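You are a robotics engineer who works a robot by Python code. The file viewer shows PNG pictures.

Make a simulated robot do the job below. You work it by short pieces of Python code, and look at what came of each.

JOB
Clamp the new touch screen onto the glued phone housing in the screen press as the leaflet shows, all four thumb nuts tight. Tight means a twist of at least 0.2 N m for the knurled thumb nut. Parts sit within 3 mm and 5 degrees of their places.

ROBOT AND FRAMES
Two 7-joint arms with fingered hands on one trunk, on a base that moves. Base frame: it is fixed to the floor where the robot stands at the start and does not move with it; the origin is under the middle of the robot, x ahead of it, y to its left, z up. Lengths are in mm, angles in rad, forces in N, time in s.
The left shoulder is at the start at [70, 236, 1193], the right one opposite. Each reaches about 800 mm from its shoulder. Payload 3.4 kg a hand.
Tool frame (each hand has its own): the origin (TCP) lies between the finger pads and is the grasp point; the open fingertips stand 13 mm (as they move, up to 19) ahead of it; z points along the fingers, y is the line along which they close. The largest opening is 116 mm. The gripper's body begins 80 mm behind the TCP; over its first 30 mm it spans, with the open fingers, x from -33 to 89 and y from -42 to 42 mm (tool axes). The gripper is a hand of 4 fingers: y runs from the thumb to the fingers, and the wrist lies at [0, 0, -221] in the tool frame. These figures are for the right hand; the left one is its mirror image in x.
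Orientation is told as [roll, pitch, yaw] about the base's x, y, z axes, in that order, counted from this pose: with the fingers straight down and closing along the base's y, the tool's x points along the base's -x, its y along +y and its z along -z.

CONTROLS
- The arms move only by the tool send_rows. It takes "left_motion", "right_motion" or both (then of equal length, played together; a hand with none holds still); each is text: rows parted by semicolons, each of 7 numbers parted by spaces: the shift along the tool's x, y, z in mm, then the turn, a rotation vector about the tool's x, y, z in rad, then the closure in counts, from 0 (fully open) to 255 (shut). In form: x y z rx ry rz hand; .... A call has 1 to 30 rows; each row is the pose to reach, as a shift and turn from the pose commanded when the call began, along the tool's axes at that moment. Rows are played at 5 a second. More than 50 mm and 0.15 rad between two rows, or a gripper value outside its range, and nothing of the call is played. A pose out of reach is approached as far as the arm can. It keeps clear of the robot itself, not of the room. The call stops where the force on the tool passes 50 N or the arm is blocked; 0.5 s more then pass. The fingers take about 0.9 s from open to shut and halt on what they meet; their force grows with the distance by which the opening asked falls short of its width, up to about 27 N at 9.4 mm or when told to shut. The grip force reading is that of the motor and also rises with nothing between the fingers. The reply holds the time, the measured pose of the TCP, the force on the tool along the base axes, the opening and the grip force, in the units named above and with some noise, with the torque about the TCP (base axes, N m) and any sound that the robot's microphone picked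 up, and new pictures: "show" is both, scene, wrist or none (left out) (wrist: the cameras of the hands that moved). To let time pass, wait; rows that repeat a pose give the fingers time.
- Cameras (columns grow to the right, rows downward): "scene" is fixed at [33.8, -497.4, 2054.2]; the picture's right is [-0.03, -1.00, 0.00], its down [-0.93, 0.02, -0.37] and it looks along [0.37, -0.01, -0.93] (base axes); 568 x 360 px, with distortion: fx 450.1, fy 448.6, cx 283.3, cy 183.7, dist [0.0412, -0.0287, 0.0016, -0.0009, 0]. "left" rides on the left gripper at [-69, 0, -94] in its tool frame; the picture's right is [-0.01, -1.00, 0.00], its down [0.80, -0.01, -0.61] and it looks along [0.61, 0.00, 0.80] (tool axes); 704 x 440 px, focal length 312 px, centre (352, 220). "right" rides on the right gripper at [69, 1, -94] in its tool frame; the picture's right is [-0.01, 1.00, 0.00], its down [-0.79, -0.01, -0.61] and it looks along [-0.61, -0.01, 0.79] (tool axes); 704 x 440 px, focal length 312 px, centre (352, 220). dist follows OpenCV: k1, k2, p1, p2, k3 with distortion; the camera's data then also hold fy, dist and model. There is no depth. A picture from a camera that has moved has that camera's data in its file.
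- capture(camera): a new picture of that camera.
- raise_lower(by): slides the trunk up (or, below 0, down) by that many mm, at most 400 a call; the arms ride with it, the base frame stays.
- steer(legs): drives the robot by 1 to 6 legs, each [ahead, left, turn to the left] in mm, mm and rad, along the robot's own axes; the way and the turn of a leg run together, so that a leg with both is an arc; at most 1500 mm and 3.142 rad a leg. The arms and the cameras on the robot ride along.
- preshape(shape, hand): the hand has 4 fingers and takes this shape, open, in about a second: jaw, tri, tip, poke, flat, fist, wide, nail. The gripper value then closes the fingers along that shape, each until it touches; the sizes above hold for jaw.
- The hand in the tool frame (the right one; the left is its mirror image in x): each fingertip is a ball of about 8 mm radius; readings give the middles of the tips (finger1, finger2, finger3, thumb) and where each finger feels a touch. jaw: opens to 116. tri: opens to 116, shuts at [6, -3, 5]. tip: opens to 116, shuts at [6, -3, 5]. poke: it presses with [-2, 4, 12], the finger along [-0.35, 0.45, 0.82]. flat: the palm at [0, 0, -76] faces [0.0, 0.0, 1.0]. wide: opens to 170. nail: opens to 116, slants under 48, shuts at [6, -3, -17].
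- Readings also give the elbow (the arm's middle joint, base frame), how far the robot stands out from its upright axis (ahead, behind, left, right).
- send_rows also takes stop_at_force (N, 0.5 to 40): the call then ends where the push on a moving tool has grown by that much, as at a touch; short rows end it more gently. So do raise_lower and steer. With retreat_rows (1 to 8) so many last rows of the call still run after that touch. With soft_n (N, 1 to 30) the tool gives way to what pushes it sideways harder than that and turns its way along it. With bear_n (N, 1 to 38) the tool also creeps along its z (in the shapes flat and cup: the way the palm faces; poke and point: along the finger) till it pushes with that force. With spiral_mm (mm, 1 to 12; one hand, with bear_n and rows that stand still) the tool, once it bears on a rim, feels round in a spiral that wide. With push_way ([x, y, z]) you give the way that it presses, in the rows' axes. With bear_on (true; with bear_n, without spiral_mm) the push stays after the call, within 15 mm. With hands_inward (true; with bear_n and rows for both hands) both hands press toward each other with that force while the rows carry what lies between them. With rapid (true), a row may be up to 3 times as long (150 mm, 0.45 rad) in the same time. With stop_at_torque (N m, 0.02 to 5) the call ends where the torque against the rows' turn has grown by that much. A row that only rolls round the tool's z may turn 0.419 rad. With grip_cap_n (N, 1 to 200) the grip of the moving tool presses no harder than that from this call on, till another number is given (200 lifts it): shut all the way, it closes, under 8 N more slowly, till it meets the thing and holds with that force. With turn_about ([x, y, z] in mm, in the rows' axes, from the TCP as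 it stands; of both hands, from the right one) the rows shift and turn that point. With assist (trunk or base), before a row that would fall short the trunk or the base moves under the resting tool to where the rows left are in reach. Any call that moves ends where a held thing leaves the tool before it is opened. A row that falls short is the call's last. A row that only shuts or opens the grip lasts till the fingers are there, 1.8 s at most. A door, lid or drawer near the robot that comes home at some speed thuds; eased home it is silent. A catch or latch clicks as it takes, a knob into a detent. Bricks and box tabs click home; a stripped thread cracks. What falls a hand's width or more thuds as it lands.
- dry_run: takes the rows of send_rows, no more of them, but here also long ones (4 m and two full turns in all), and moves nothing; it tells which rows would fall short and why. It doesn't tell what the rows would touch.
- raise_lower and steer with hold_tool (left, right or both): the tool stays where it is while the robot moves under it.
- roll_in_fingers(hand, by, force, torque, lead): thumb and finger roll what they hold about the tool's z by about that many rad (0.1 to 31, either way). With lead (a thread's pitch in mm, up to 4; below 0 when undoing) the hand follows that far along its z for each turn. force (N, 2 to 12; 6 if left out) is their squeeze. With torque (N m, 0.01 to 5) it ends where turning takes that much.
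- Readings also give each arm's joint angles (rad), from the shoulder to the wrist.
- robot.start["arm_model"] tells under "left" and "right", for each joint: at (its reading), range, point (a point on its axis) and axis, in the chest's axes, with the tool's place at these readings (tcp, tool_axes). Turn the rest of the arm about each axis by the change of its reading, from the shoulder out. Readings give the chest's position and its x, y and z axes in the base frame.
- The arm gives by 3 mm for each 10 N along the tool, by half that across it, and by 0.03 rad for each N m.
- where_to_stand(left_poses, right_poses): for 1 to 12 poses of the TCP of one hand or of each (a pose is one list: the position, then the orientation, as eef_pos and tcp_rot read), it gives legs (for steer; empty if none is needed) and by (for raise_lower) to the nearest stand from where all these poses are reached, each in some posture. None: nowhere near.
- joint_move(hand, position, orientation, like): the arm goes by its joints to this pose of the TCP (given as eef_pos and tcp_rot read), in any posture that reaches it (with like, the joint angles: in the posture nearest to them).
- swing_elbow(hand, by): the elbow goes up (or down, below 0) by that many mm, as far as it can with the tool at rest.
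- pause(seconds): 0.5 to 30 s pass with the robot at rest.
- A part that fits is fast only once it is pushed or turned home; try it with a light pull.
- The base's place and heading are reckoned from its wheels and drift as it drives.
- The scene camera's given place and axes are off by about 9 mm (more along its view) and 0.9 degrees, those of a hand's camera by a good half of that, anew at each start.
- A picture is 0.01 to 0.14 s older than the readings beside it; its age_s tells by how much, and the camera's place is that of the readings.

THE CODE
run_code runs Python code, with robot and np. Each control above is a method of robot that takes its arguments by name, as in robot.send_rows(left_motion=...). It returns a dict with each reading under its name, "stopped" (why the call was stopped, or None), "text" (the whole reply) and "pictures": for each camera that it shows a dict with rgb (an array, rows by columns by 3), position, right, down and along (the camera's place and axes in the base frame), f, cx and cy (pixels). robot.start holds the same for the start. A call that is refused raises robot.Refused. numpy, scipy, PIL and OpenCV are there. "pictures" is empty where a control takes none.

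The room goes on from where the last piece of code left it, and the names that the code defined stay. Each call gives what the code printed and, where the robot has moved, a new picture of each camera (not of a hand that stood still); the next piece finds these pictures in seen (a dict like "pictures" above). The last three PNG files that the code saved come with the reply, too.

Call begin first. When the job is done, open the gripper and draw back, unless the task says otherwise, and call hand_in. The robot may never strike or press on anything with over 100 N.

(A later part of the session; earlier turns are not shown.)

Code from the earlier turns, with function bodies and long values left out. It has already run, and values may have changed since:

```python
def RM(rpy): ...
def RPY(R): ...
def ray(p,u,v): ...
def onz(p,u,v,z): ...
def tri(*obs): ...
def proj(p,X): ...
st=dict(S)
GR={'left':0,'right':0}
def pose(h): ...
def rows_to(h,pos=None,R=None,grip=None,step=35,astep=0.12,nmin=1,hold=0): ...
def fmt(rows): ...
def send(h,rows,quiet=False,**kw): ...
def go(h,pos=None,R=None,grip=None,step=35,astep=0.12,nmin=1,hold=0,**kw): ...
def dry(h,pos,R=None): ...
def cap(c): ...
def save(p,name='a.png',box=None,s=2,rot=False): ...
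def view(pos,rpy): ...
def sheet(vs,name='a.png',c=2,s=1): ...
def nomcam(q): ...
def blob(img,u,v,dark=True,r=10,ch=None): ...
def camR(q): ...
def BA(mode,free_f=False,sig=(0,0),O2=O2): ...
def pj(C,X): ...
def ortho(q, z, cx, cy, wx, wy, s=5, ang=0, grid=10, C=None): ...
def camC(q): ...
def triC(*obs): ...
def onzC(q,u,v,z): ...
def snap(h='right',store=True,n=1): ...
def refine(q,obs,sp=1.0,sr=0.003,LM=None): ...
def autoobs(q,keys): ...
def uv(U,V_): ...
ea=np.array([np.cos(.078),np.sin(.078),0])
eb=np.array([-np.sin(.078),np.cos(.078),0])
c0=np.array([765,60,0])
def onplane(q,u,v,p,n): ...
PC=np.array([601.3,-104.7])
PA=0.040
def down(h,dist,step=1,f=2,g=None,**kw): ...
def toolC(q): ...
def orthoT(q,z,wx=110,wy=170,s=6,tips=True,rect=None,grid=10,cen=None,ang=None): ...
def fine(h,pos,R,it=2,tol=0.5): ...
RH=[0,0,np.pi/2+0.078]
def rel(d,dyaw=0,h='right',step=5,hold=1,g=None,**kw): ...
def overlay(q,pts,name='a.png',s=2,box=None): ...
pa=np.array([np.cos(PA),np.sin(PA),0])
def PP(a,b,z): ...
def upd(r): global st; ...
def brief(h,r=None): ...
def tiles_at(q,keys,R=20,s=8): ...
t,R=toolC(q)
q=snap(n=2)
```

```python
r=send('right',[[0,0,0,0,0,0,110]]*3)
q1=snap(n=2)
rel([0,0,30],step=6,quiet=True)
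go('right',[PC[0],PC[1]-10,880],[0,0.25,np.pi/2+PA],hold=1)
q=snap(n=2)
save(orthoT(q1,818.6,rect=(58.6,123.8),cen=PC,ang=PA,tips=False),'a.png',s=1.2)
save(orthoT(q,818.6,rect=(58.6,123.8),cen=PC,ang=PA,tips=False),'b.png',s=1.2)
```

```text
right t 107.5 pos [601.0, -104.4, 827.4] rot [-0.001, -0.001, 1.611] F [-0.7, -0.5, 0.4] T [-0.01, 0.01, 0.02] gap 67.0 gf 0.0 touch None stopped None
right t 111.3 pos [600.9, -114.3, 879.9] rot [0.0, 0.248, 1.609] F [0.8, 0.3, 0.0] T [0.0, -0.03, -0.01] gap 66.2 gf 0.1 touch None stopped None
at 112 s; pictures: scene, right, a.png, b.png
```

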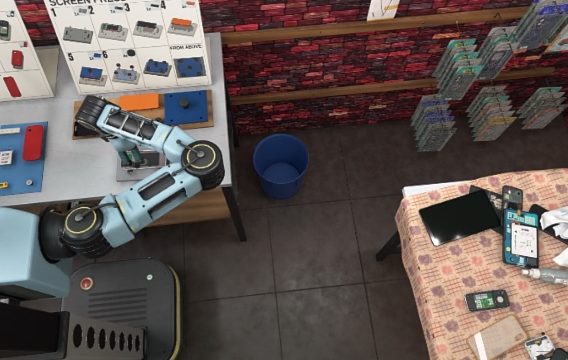

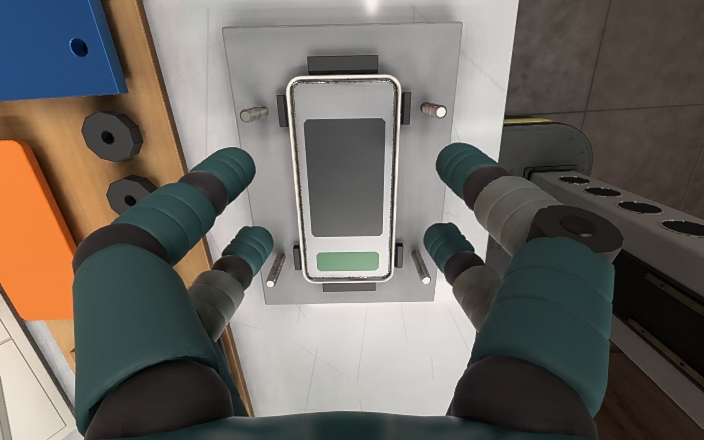

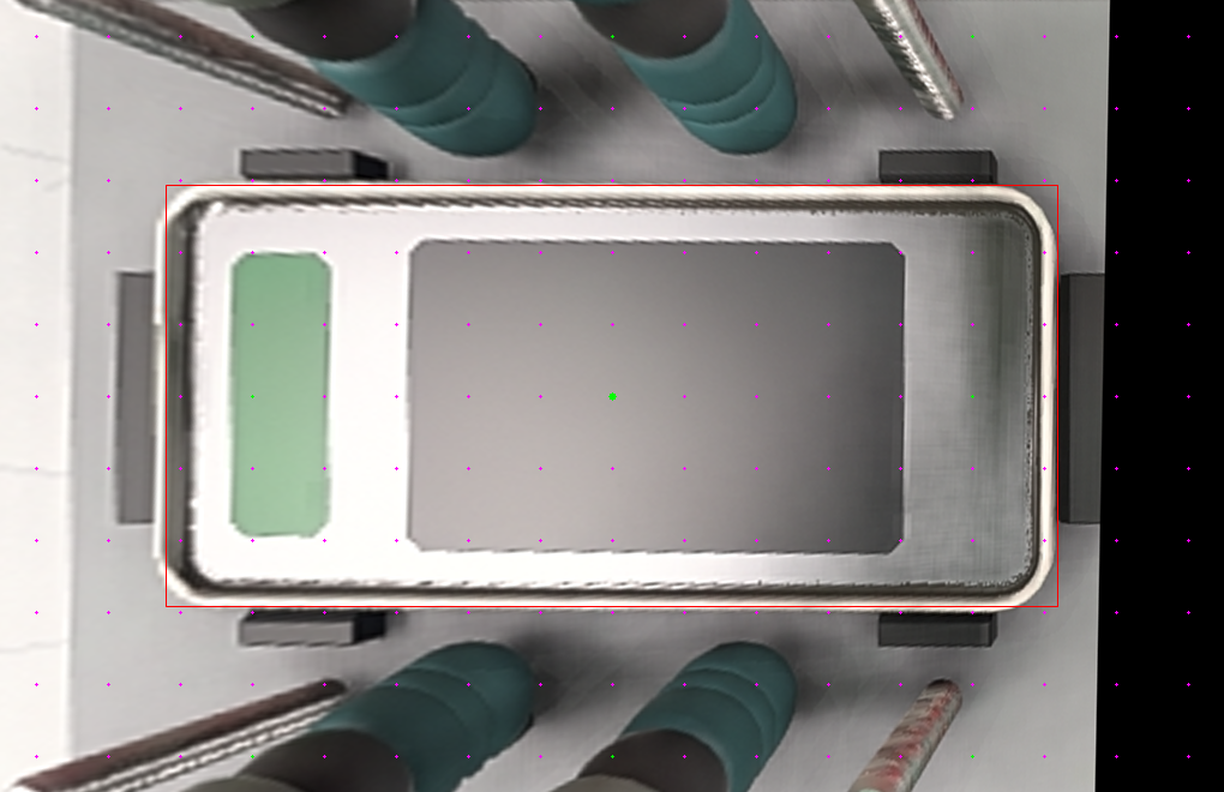

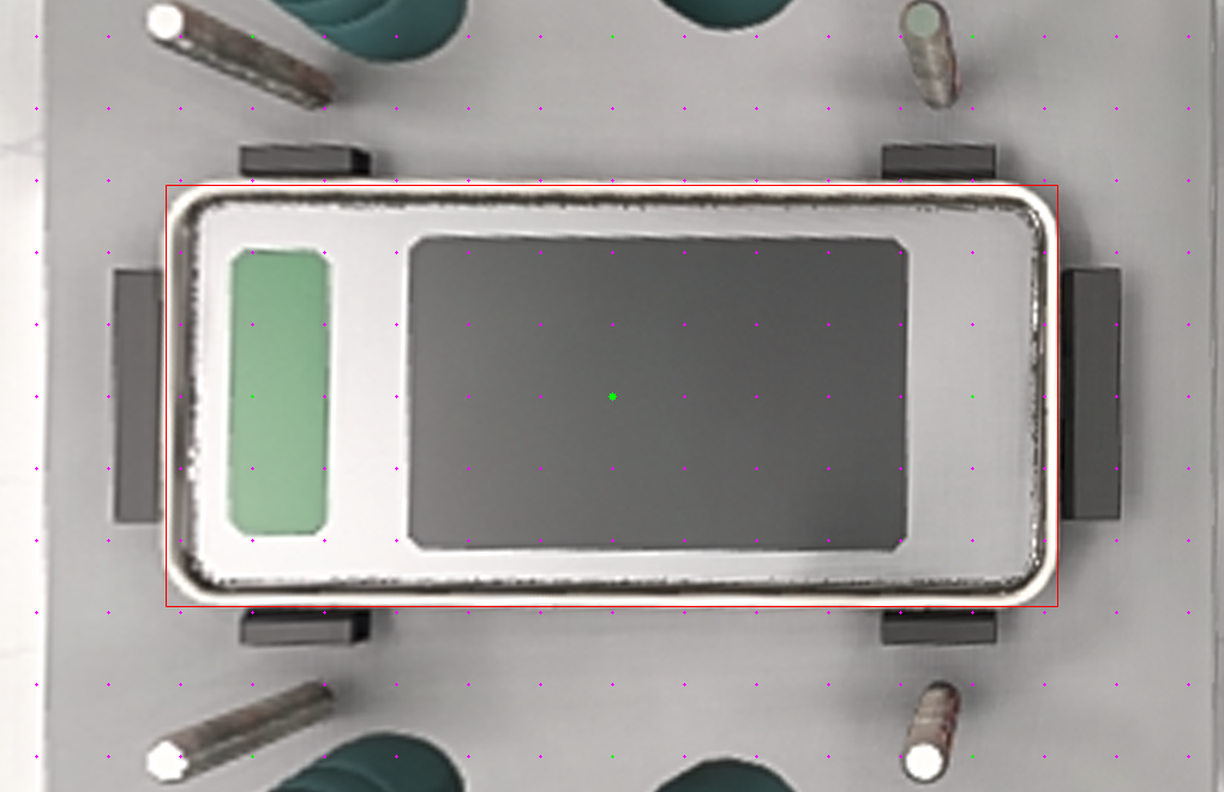

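```python
SC=(c0-48.5*ea+3*eb)[:2]; print(SC)
go('right',[*SC,885],RH,quiet=True)
go('right',[*SC,842],RH,step=12,hold=1); fine('right',[*SC,842],RH,it=1)
q=snap(n=3); print(toolC(q)[0]); save(orthoT(q,817.9,rect=(54,120)),s=1.3)
```

```text
[716.414  59.212]
right t 114.9 pos [716.3, 60.0, 842.3] rot [-0.006, -0.004, 1.648] F [0.2, 0.2, -0.6] T [0.0, -0.01, -0.03] gap 66.2 gf 0.0 touch None stopped None
right t 115.5 pos [716.1, 58.8, 842.2] rot [0.004, 0.004, 1.647] F [0.2, -0.8, -0.3] T [0.0, 0.01, -0.01] gap 66.2 gf 0.0 touch None stopped None
[716.495  56.667 841.697]
at 116 s; pictures: scene, right, a.png
```

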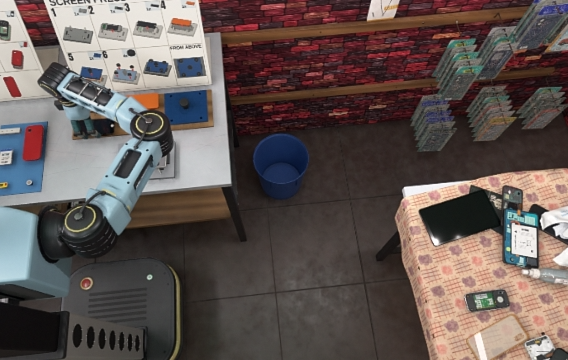

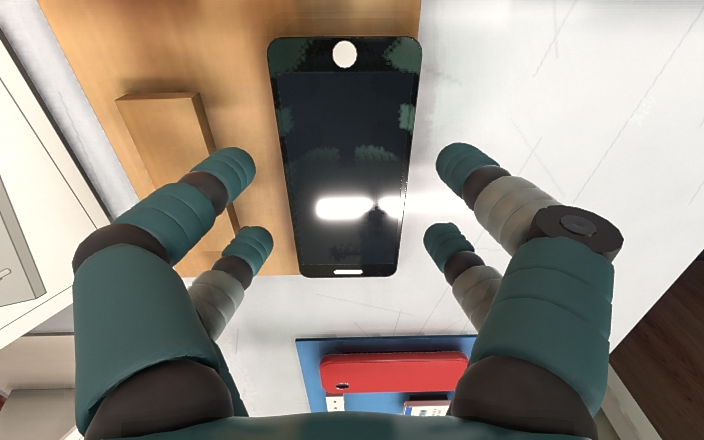

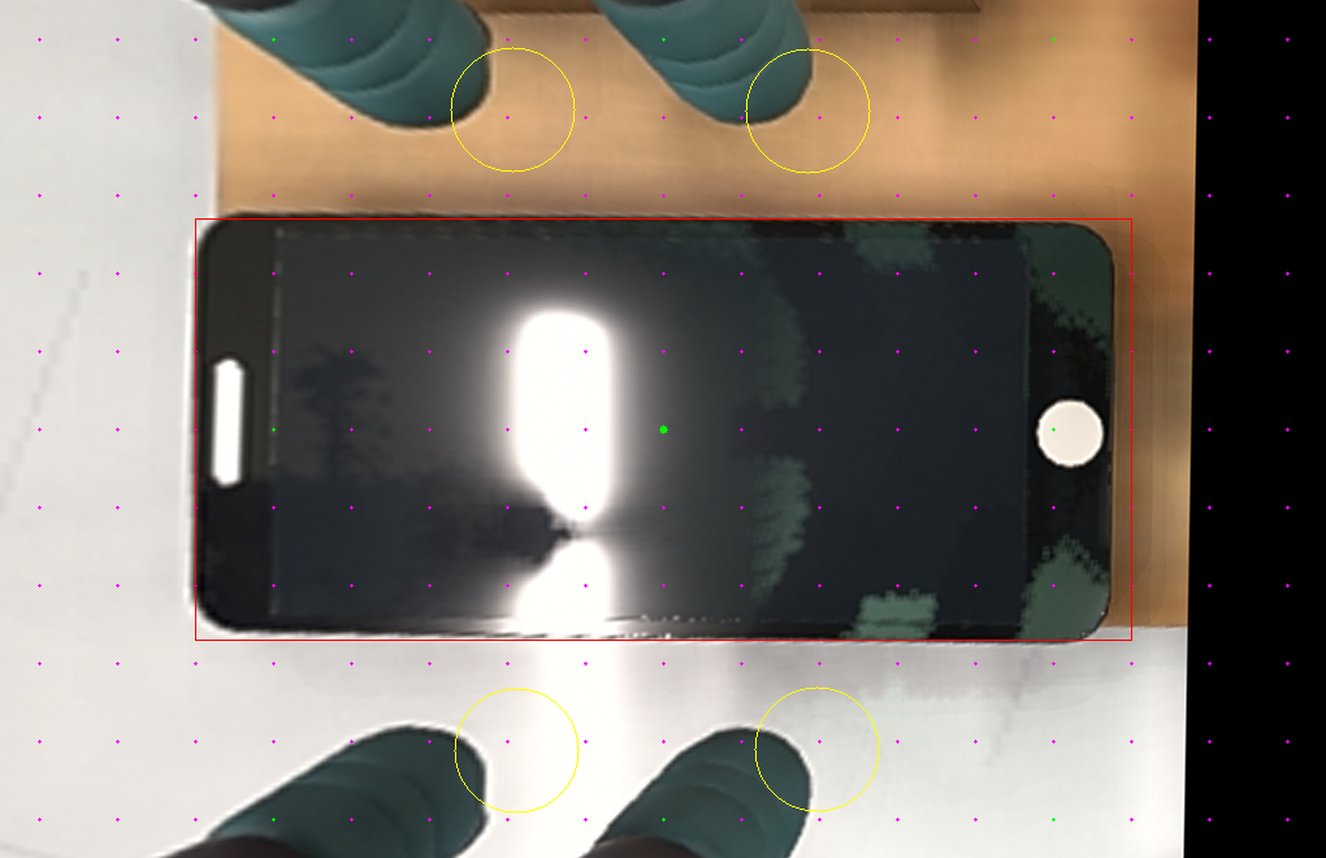

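```python
r=rel(1.2*eb+[0,0,-10],dyaw=-0.013,step=3)
r=rel([0,0,825.6-st['right_eef_pos'][2]],step=1.5,stop_at_force=4)
q0=snap(n=2); print(toolC(q0)[0])
r=send('right',[[0]*6+[160]]*3,grip_cap_n=7)
def touchstat(n=5):
    T=[]
    for i in range(n):
        send('right',[[0]*6+[GR['right']]],quiet=True)
        t=st.get('right_touch')
        if t: T.append([x if x else [np.nan]*3 for x in t])
    brief('right'); print('tips',st['right_fingertips'])
    if T: print('touch mean',np.nanmean(T,0).round(1).tolist())
touchstat()
qg=snap(n=2); save(orthoT(qg,817.9,rect=(54,118)),s=1.3)
```

```text
right t 117.5 pos [717.8, 60.0, 832.0] rot [0.001, 0.007, 1.63] F [0.0, -0.3, -0.3] T [-0.03, -0.01, 0.01] gap 66.2 gf 0.0 touch None stopped None
right t 118.9 pos [717.5, 60.3, 825.6] rot [0.001, 0.007, 1.63] F [0.4, 0.2, -0.2] T [0.02, -0.02, 0.0] gap 66.2 gf 0.0 touch None stopped None
[715.751  59.779 826.733]
right t 121.0 pos [718.2, 61.0, 828.7] rot [-0.002, 0.005, 1.631] F [-0.5, 0.0, 5.8] T [-0.03, 0.0, -0.01] gap 46.1 gf 5.1 touch [[18.8, 27.7, 9.3], [-18.7, 28.2, 9.6], [-18.6, -27.5, 10.3], [17.6, -26.7, 10.1]] stopped None
right t 122.5 pos [718.1, 61.0, 828.9] rot [-0.002, 0.005, 1.631] F [0.2, -0.8, 6.1] T [-0.01, 0.0, -0.01] gap 46.0 gf 4.9 touch [[18.6, 27.8, 9.8], [-19.2, 26.9, 9.6], [-18.9, -27.3, 10.2], [17.6, -27.1, 9.8]] stopped None
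tips [[19.4, 28.8, 4.8], [-19.3, 30.5, 4.8], [-19.5, -30.7, 4.8], [18.2, -30.6, 3.8]]
touch mean [[18.8, 27.9, 10.0], [-19.1, 26.9, 9.9], [-18.9, -28.0, 10.3], [17.9, -27.0, 10.0]]
at 123 s; pictures: scene, right, a.png
```

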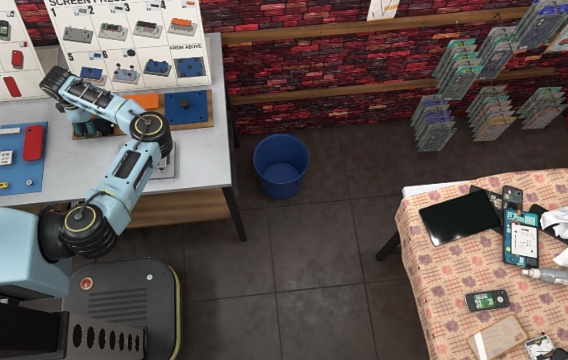

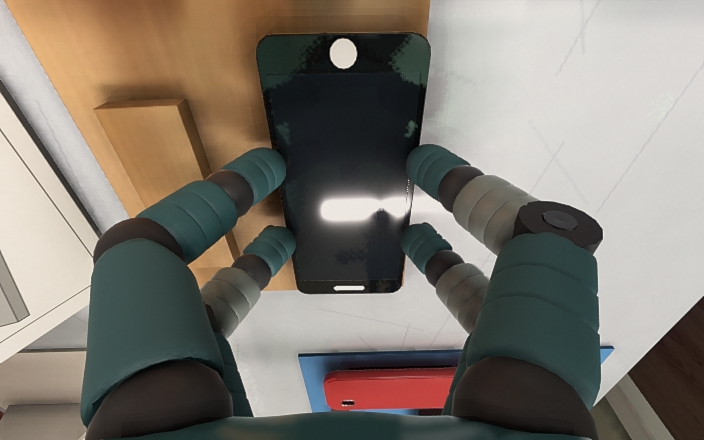

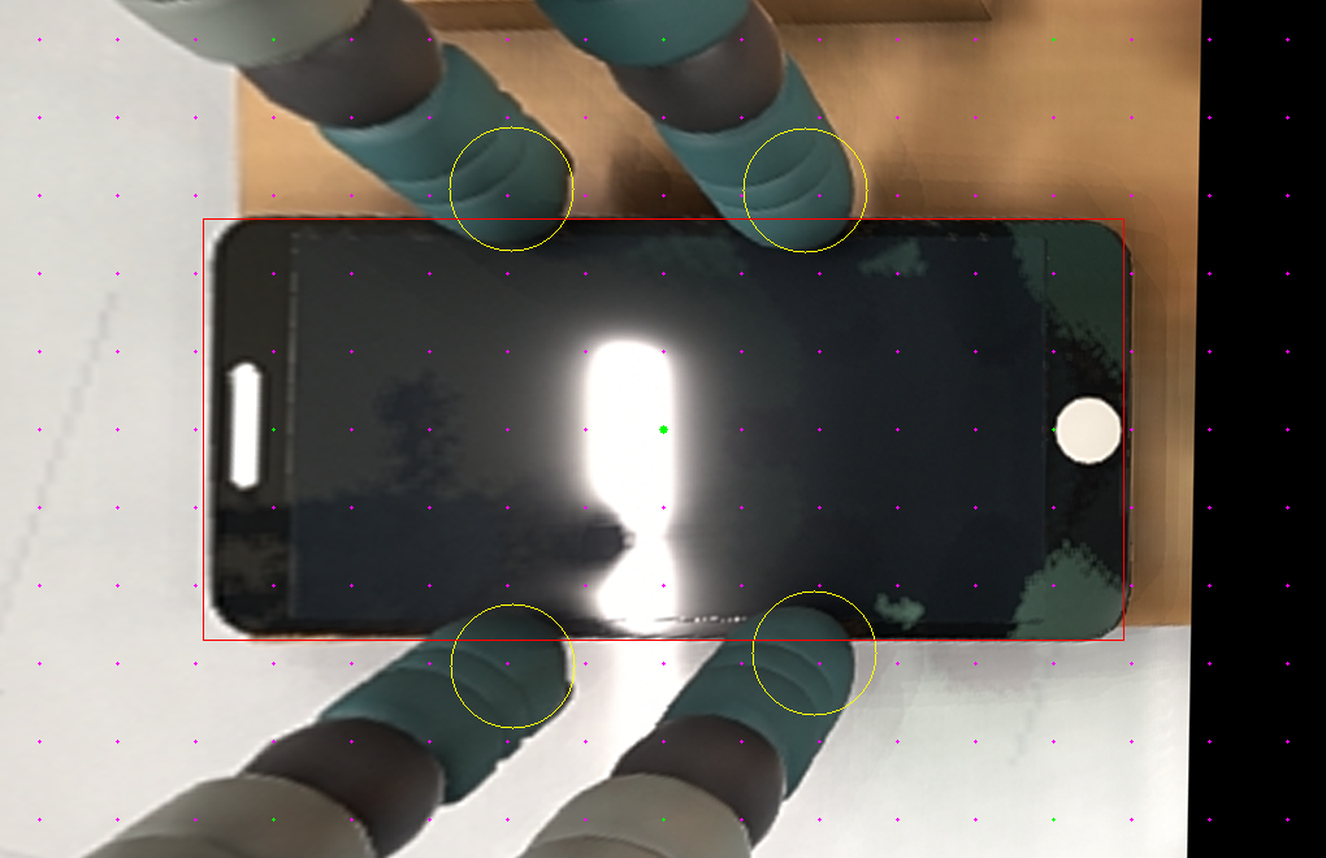

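```python
r=send('right',[[0]*6+[115]]*3)
r=rel([0,0,822.4-st['right_eef_pos'][2]],step=0.8,stop_at_force=4)
q0=snap(n=2); brief('right'); print(toolC(q0)[0]); save(orthoT(q0,817.9,rect=(54,118)),s=1.3)
```

```text
right t 125.0 pos [718.3, 61.2, 828.9] rot [0.0, 0.005, 1.631] F [0.0, -0.4, 0.8] T [0.02, 0.01, -0.01] gap 64.3 gf 0.1 touch None stopped None
right t 127.2 pos [716.6, 61.2, 821.3] rot [0.0, 0.005, 1.631] F [0.3, -0.2, 0.2] T [-0.04, -0.02, 0.0] gap 64.3 gf 0.1 touch [None, None, [-23.6, -44.8, 12.4], None] stopped None
right t 127.7 pos [716.6, 61.1, 821.3] rot [-0.002, 0.005, 1.631] F [0.1, -0.1, 0.9] T [-0.01, 0.01, 0.0] gap 64.3 gf 0.1 touch [None, None, [-22.9, -44.3, 13.3], None] stopped None
[715.421  58.642 820.887]
at 128 s; pictures: scene, right, a.png
```

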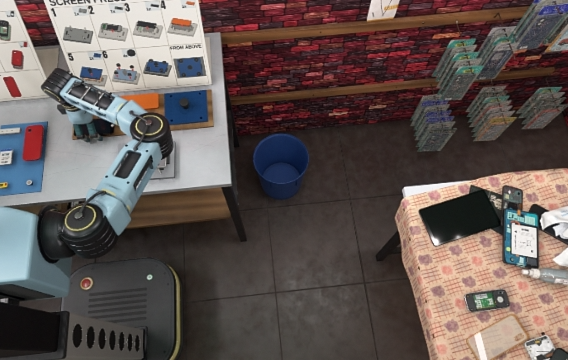

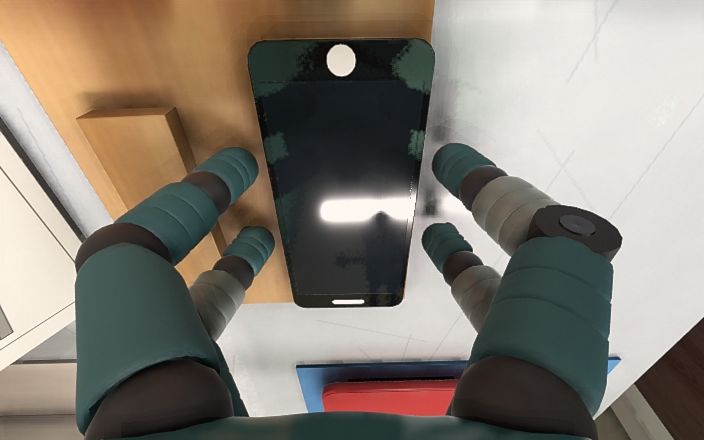

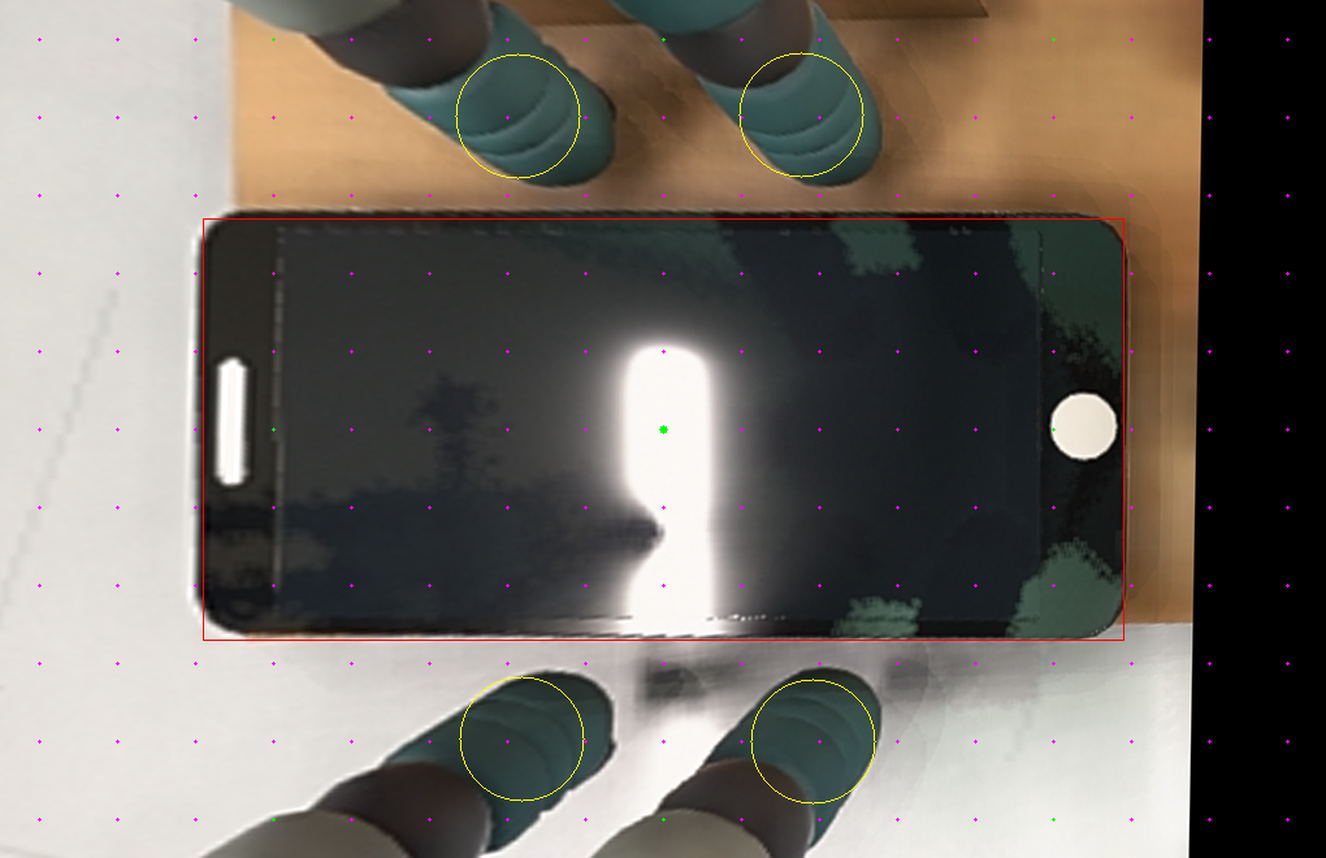

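```python
r=send('right',[[0,0,-1.3,0,0,0,115]]*3)
if st['right_eef_pos'][2]<822.0: r=send('right',[[0,0,-0.7,0,0,0,115]]*3)
r=send('right',[[0]*6+[160]]*3,grip_cap_n=7)
touchstat()
qg=snap(n=2); print(toolC(qg)[0]); save(orthoT(qg,817.9,rect=(54,118)),s=1.3)
```

```text
right t 128.4 pos [716.8, 59.0, 820.8] rot [0.0, 0.005, 1.631] F [0.7, 0.3, -0.5] T [0.0, 0.0, -0.03] gap 64.0 gf 0.1 touch None stopped None
right t 129.1 pos [717.2, 59.4, 821.3] rot [0.0, 0.005, 1.631] F [0.8, 0.2, 0.3] T [-0.02, 0.01, -0.02] gap 64.0 gf 0.1 touch None stopped None
right t 130.2 pos [717.2, 59.4, 821.2] rot [0.0, 0.005, 1.631] F [-0.3, -0.3, 0.7] T [-0.02, -0.01, -0.02] gap 49.9 gf 6.7 touch [[18.5, 28.7, 4.1], [-17.7, 28.0, 3.9], [-19.1, -28.5, 5.2], [18.2, -27.1, 4.1]] stopped None
right t 131.7 pos [717.2, 59.4, 821.2] rot [0.0, 0.005, 1.631] F [0.3, -0.6, 0.3] T [0.01, 0.02, -0.02] gap 49.9 gf 6.9 touch [[19.0, 29.8, 3.8], [-18.3, 26.6, 4.3], [-19.1, -27.5, 4.4], [18.2, -26.3, 3.8]] stopped None
tips [[18.7, 35.4, 3.9], [-19.5, 33.6, 3.2], [-19.2, -34.9, 5.0], [18.7, -31.6, 3.8]]
touch mean [[18.8, 29.0, 4.0], [-18.2, 26.9, 3.9], [-19.0, -27.8, 4.9], [18.1, -26.2, 3.9]]
[716.01   58.084 822.614]
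at 132 s; pictures: scene, right, a.png
```

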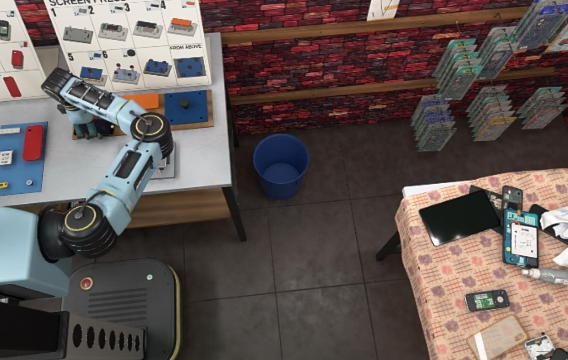

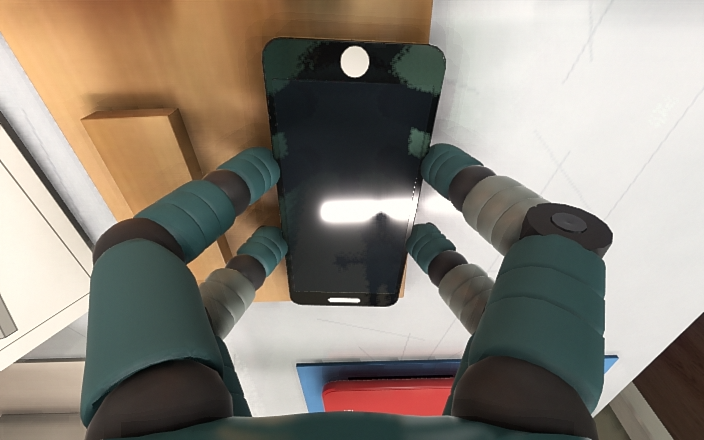

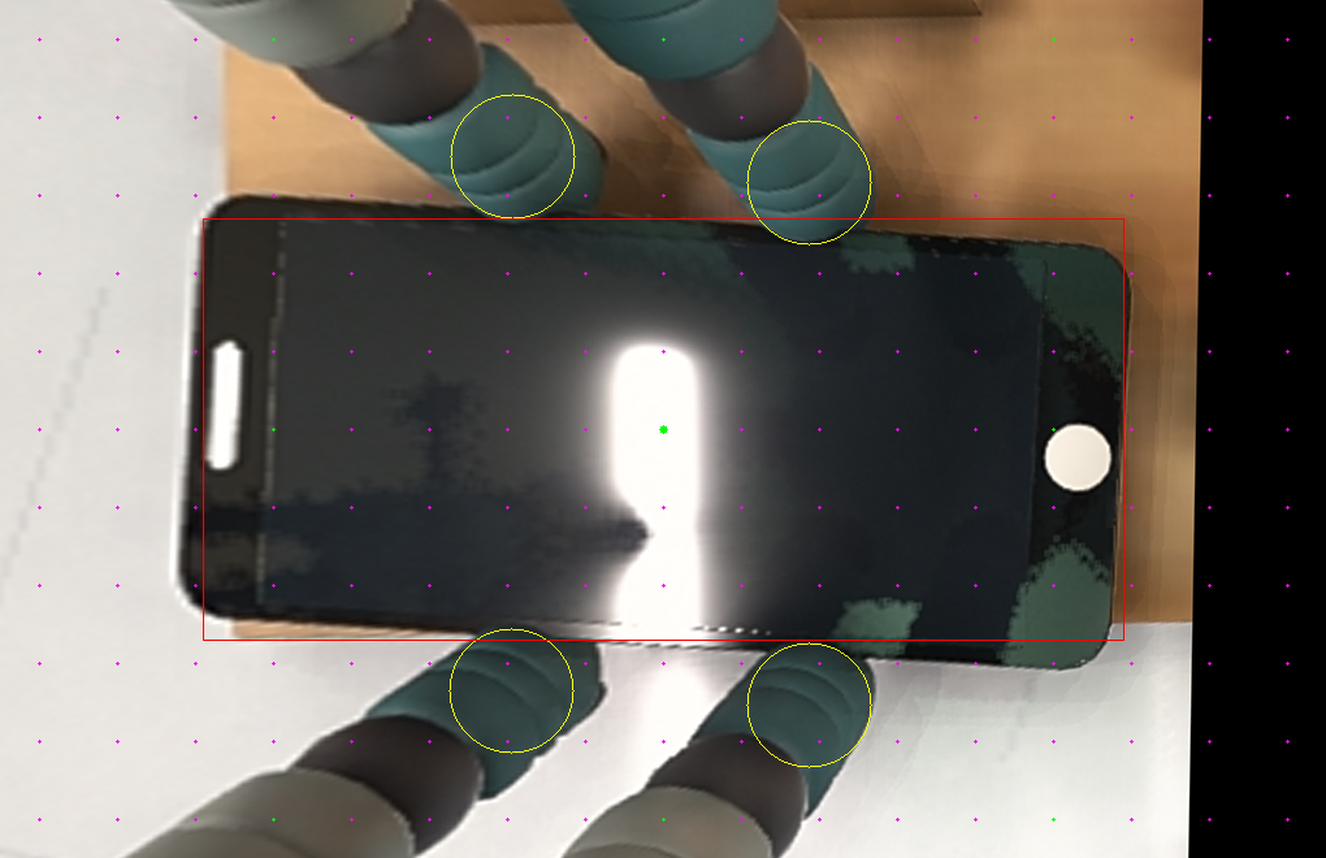

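```python
r=rel([0,0,6],step=1.5)
touchstat(4)
q=snap(n=2); 
d=np.abs(q['rgb'].astype(int)-qg['rgb']).astype(np.uint8)
print(blob(qg['rgb'],355,61,False,22),blob(q['rgb'],355,61,False,22),blob(qg['rgb'],343,299,False,22),blob(q['rgb'],343,299,False,22))
sheet([qg,q])
```

```text
right t 133.4 pos [716.0, 59.6, 827.2] rot [0.0, 0.005, 1.631] F [-0.4, -0.3, -0.1] T [0.0, -0.01, 0.0] gap 49.9 gf 6.9 touch [[19.2, 28.4, 3.6], [-18.3, 26.6, 3.9], [-19.2, -28.2, 5.1], [18.2, -26.1, 4.3]] stopped None
right t 134.6 pos [716.0, 59.8, 827.2] rot [0.0, 0.005, 1.631] F [-0.3, 0.5, 0.1] T [0.0, 0.02, 0.01] gap 49.9 gf 7.3 touch [[19.0, 29.2, 4.5], [-18.1, 27.3, 4.0], [-19.0, -27.6, 5.1], [18.8, -26.3, 3.2]] stopped None
tips [[18.7, 35.4, 3.9], [-19.5, 33.6, 3.2], [-19.2, -34.9, 5.0], [18.7, -31.6, 3.8]]
touch mean [[19.2, 29.0, 4.3], [-18.0, 27.0, 4.0], [-18.7, -27.9, 4.7], [18.0, -26.0, 3.9]]
(354.42937242798354, 61.2923721340388) (354.4270249908122, 61.29215913267181) (343.75014898688914, 299.7435538339293) (343.7365697535296, 299.7524627103773)
at 135 s; pictures: scene, right, a.png
```

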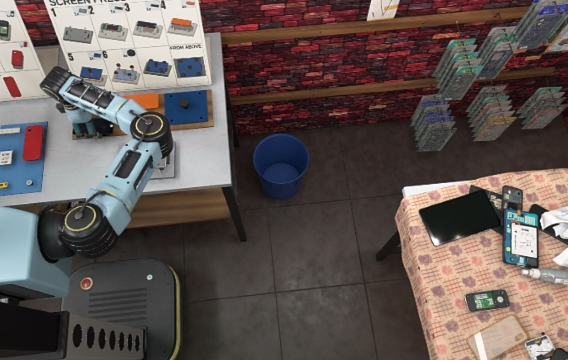

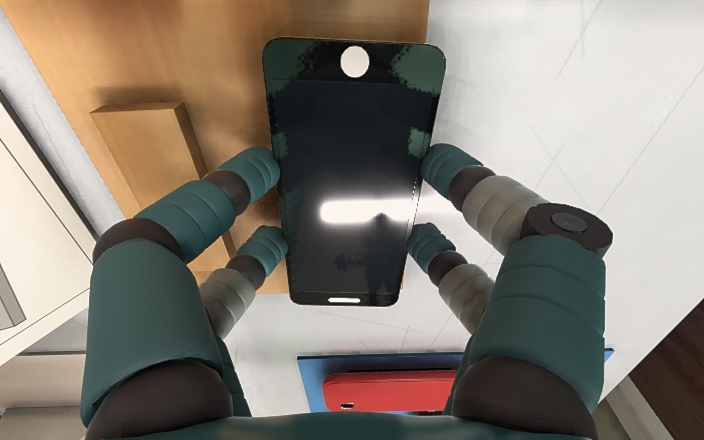

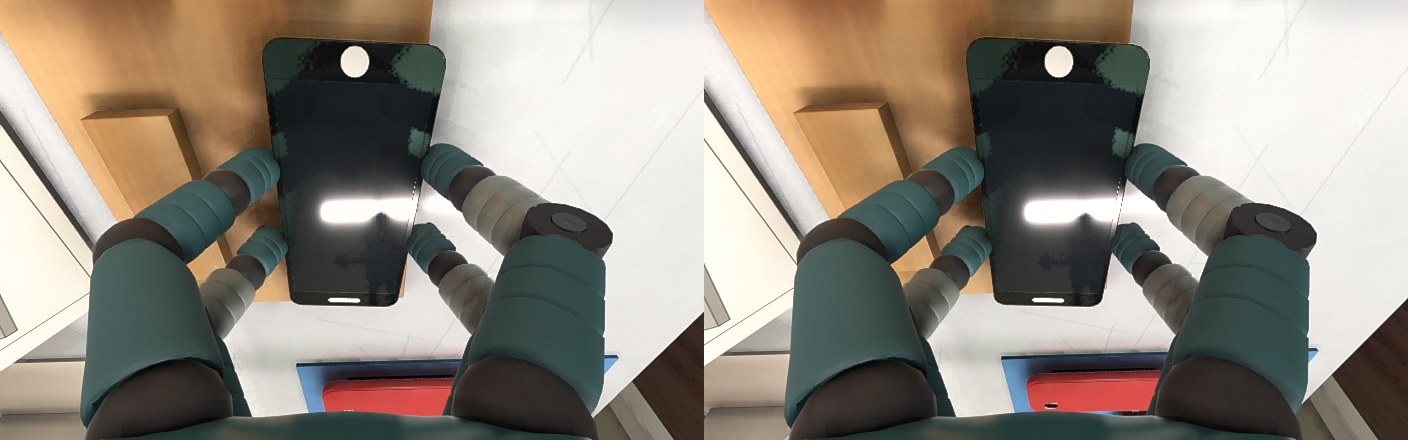

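```python
RS=[0,0.004,np.pi/2+PA+0.059]
rel([0,0,55],step=10,quiet=True)
tg=PC+np.array([0.8,-0.3])
go('right',[*tg,882],RS,step=18,hold=1)
go('right',[*tg,850],RS,step=8,hold=1)
go('right',[*tg,838],RS,step=4,hold=1)
q=snap(n=2); brief('right'); print(toolC(q)[0],blob(q['rgb'],355,61,False,22))
sheet(tiles_at(q,['SFR','SNR','N2']),'b.png',c=4)
save(orthoT(q,toolC(q)[0][2]-4.4,rect=(54.2,119.4),cen=PC,ang=PA,tips=False),s=1.3)
```

```text
right t 139.9 pos [601.5, -105.5, 882.7] rot [0.001, 0.0, 1.667] F [0.6, 0.1, -0.5] T [0.02, 0.01, -0.01] gap 49.8 gf 6.7 touch [[19.1, 28.9, 4.1], [-18.3, 27.8, 3.3], [-19.4, -27.5, 5.2], [17.3, -25.6, 4.6]] stopped None
right t 141.3 pos [603.9, -104.9, 851.7] rot [0.002, -0.001, 1.675] F [-0.1, 0.0, -0.3] T [-0.02, 0.0, -0.01] gap 49.8 gf 7.2 touch [[19.0, 29.2, 4.1], [-17.9, 26.6, 5.2], [-19.1, -28.1, 4.3], [17.7, -26.5, 4.1]] stopped None
right t 142.6 pos [602.1, -104.9, 835.2] rot [0.002, 0.009, 1.668] F [0.0, 0.0, -0.3] T [0.03, -0.01, -0.01] gap 49.8 gf 6.9 touch [[18.7, 28.8, 4.2], [-18.2, 26.9, 3.9], [-19.6, -27.5, 5.5], [17.8, -26.7, 4.2]] stopped None
right t 143.1 pos [601.9, -104.9, 835.0] rot [0.002, 0.009, 1.67] F [0.3, -0.6, -0.9] T [0.02, -0.01, -0.02] gap 49.8 gf 6.5 touch [[18.7, 29.4, 4.2], [-17.3, 26.9, 4.4], [-19.0, -27.1, 4.4], [17.8, -25.5, 3.6]] stopped None
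[ 600.904 -105.666  834.834] (354.064135818752, 61.02557592543744)
at 143 s; pictures: scene, right, b.png, a.png
```

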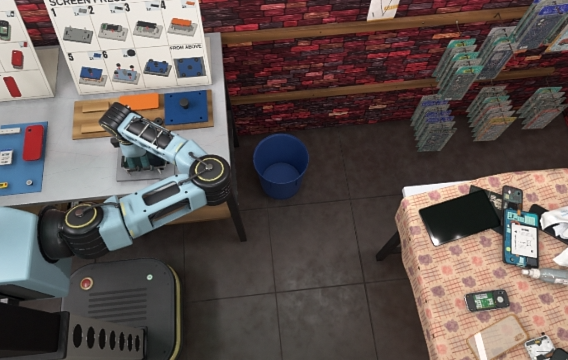

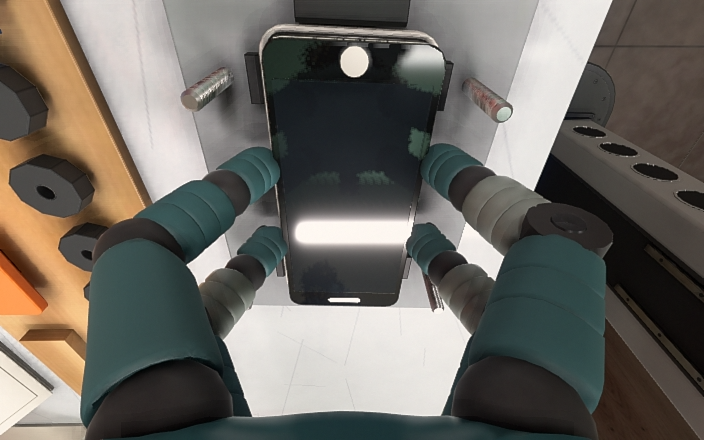

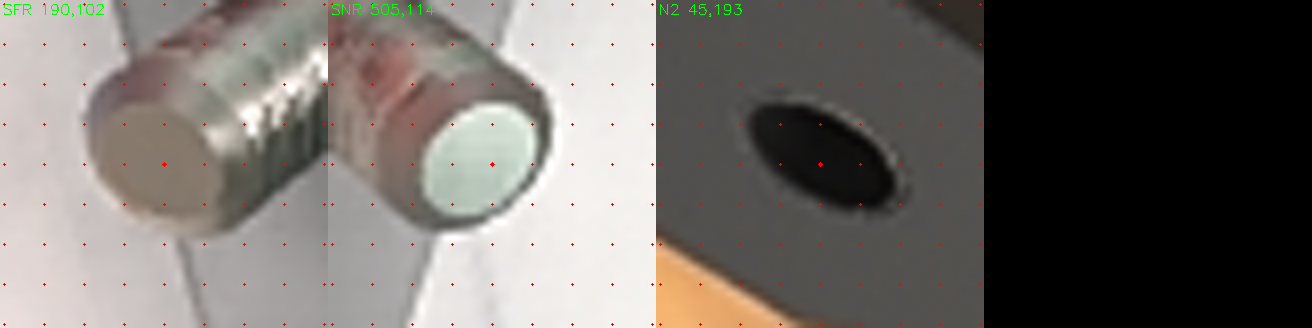

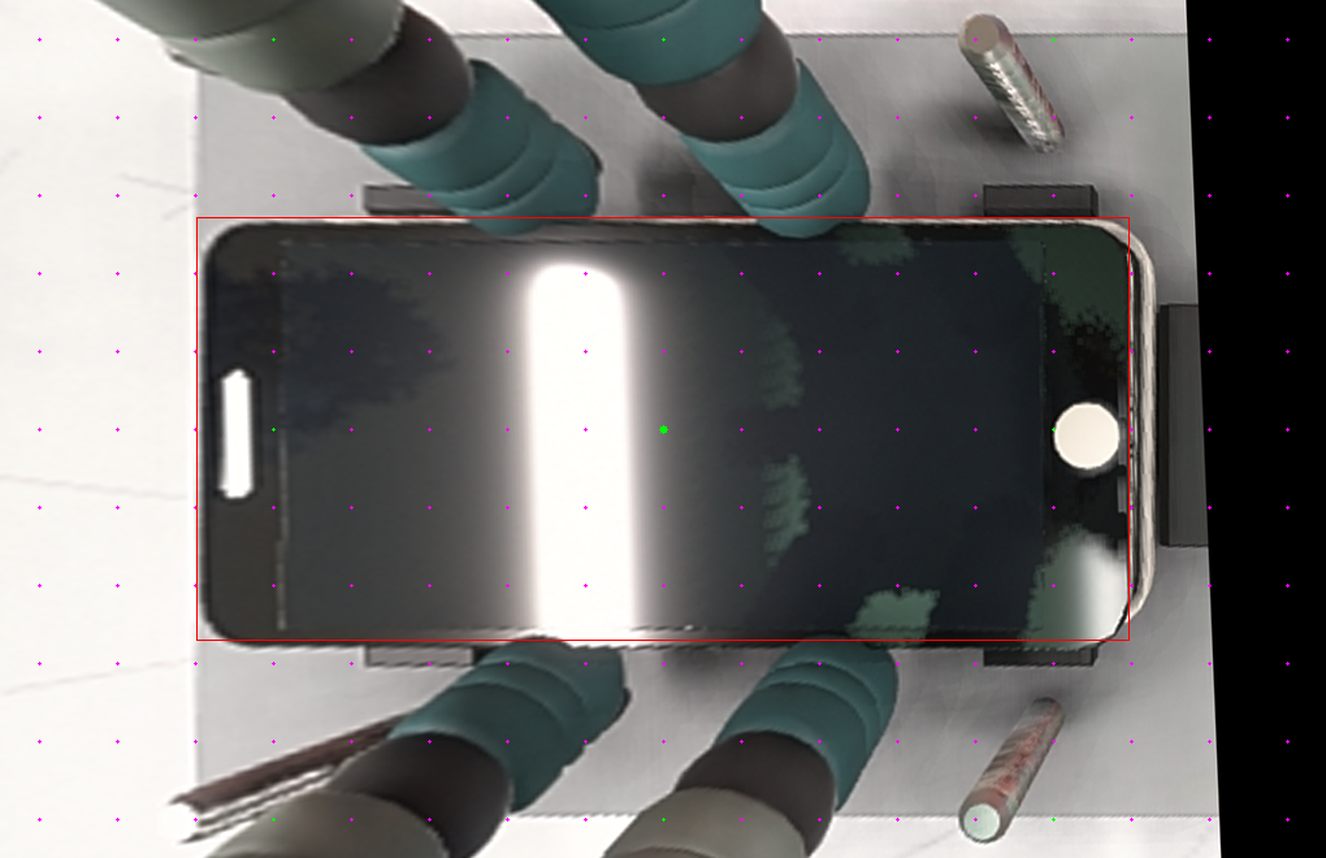

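```python
r=rel(1.0*pa+[0,0,-1],step=0.5,hold=2)
r=down('right',6,0.5,2.5)
touchstat(3)
q=snap(n=2); print(toolC(q)[0],blob(q['rgb'],355,61,False,22))
save(orthoT(q,toolC(q)[0][2]-4.4,rect=(54.2,119.4),cen=PC,ang=PA,tips=False),s=1.3)
```

```text
right t 144.2 pos [602.1, -104.4, 834.6] rot [0.002, 0.009, 1.67] F [0.3, 0.0, -0.4] T [0.03, -0.03, -0.01] gap 49.8 gf 7.5 touch [[19.3, 28.5, 3.8], [-17.5, 26.5, 3.2], [-19.9, -27.5, 5.0], [18.3, -26.2, 4.5]] stopped None
right t 147.3 pos [603.5, -105.9, 830.6] rot [0.002, 0.009, 1.67] F [-0.3, 0.3, -0.2] T [0.01, -0.01, 0.0] gap 49.9 gf 7.1 touch [[18.4, 29.4, 4.3], [-18.1, 27.2, 5.9], [-18.6, -27.8, 5.1], [18.5, -26.4, 4.2]] stopped stopped in row 12 (right hand): the force on the tool changed by as much as was asked; the commanded pose now lies on the row's line, as far along as the tool got
right t 148.2 pos [603.5, -105.9, 830.7] rot [0.002, 0.009, 1.67] F [0.3, 0.3, 0.5] T [0.01, 0.01, 0.03] gap 49.9 gf 6.6 touch [[18.7, 29.0, 5.1], [-17.8, 26.7, 4.6], [-19.1, -27.5, 5.1], [17.9, -26.2, 5.2]] stopped None
tips [[18.7, 35.4, 3.9], [-19.5, 33.6, 3.2], [-19.0, -33.5, 3.8], [18.7, -31.6, 3.8]]
touch mean [[19.1, 28.7, 4.8], [-17.8, 27.1, 4.6], [-18.9, -27.8, 5.1], [17.6, -26.0, 5.2]]
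[ 601.024 -105.786  830.311] (353.98705322583, 61.00435454186933)
at 149 s; pictures: scene, right, a.png
```

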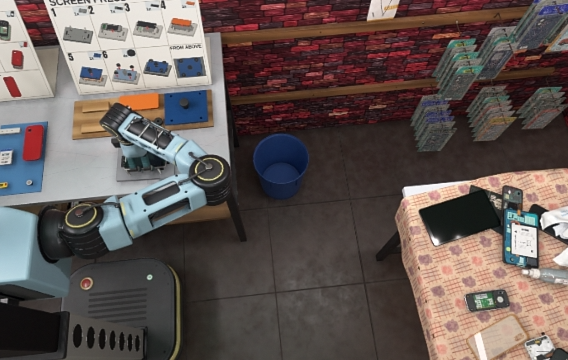

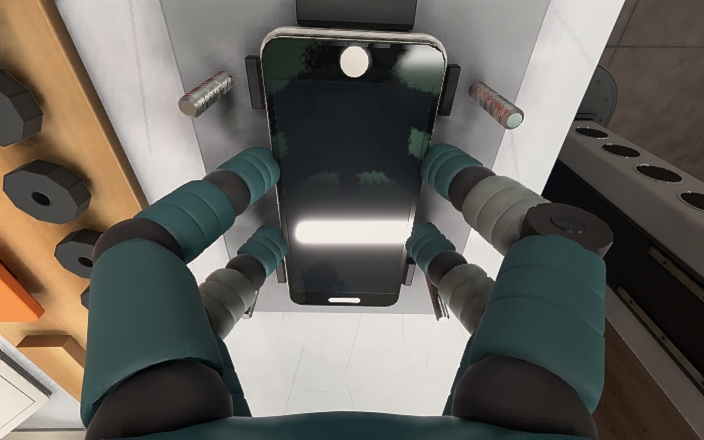

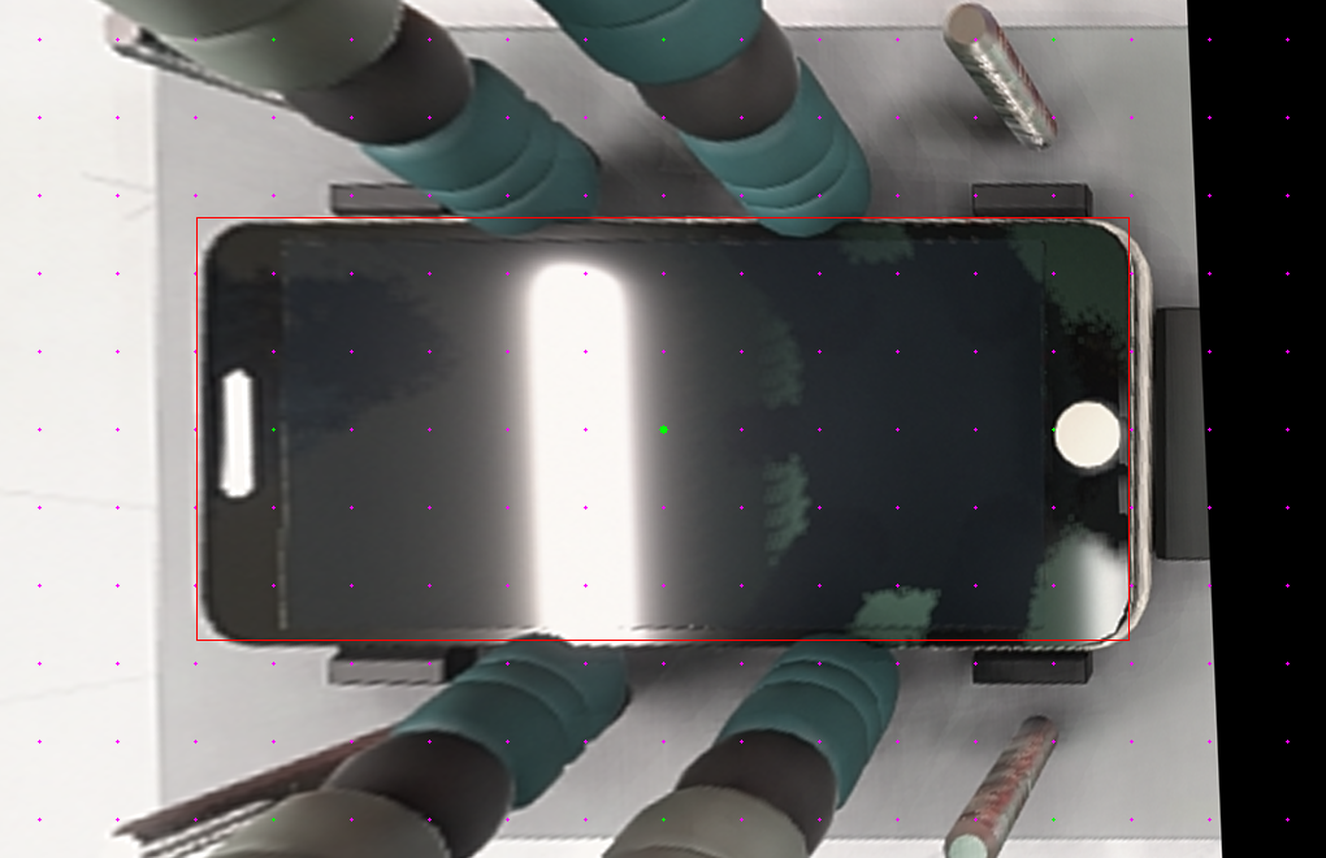

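```python
r=send('right',[[0,0,0.7,0,0,0,160],[0,0,1.4,0,0,0,160],[0,0,1.4,0,0,0,160]])
q0=snap()
r=send('right',[[0,0,0,0,0,0,g] for g in (150,144,139,135,131,127,123,119,112,112)])
q1=snap(n=2)
rel([0,0,30],step=6,quiet=True)
go('right',[PC[0],PC[1]-10,880],[0,0.25,np.pi/2+PA],hold=1)
q=snap(n=2)
save(orthoT(q1,819.5,rect=(58.6,123.8),cen=PC,ang=PA,tips=False),'a.png',s=1.2)
save(orthoT(q,819.5,rect=(58.6,123.8),cen=PC,ang=PA,tips=False),'b.png',s=1.2)
```

```text
right t 149.4 pos [603.4, -105.8, 830.1] rot [0.002, 0.009, 1.67] F [1.0, 0.5, 2.3] T [0.01, -0.02, -0.06] gap 49.9 gf 6.9 touch [[18.8, 28.8, 4.6], [-17.9, 26.1, 4.5], [-18.9, -29.1, 4.7], [17.7, -26.0, 4.9]] stopped None
right t 152.3 pos [603.0, -105.7, 829.3] rot [0.002, 0.009, 1.67] F [0.1, -1.0, 0.5] T [0.01, 0.01, -0.03] gap 64.6 gf 0.0 touch None stopped None
right t 155.7 pos [601.1, -113.9, 881.5] rot [-0.004, 0.253, 1.608] F [-0.2, -0.2, -0.3] T [0.02, 0.01, -0.01] gap 64.6 gf 0.1 touch None stopped None
at 156 s; pictures: scene, right, a.png, b.png
```

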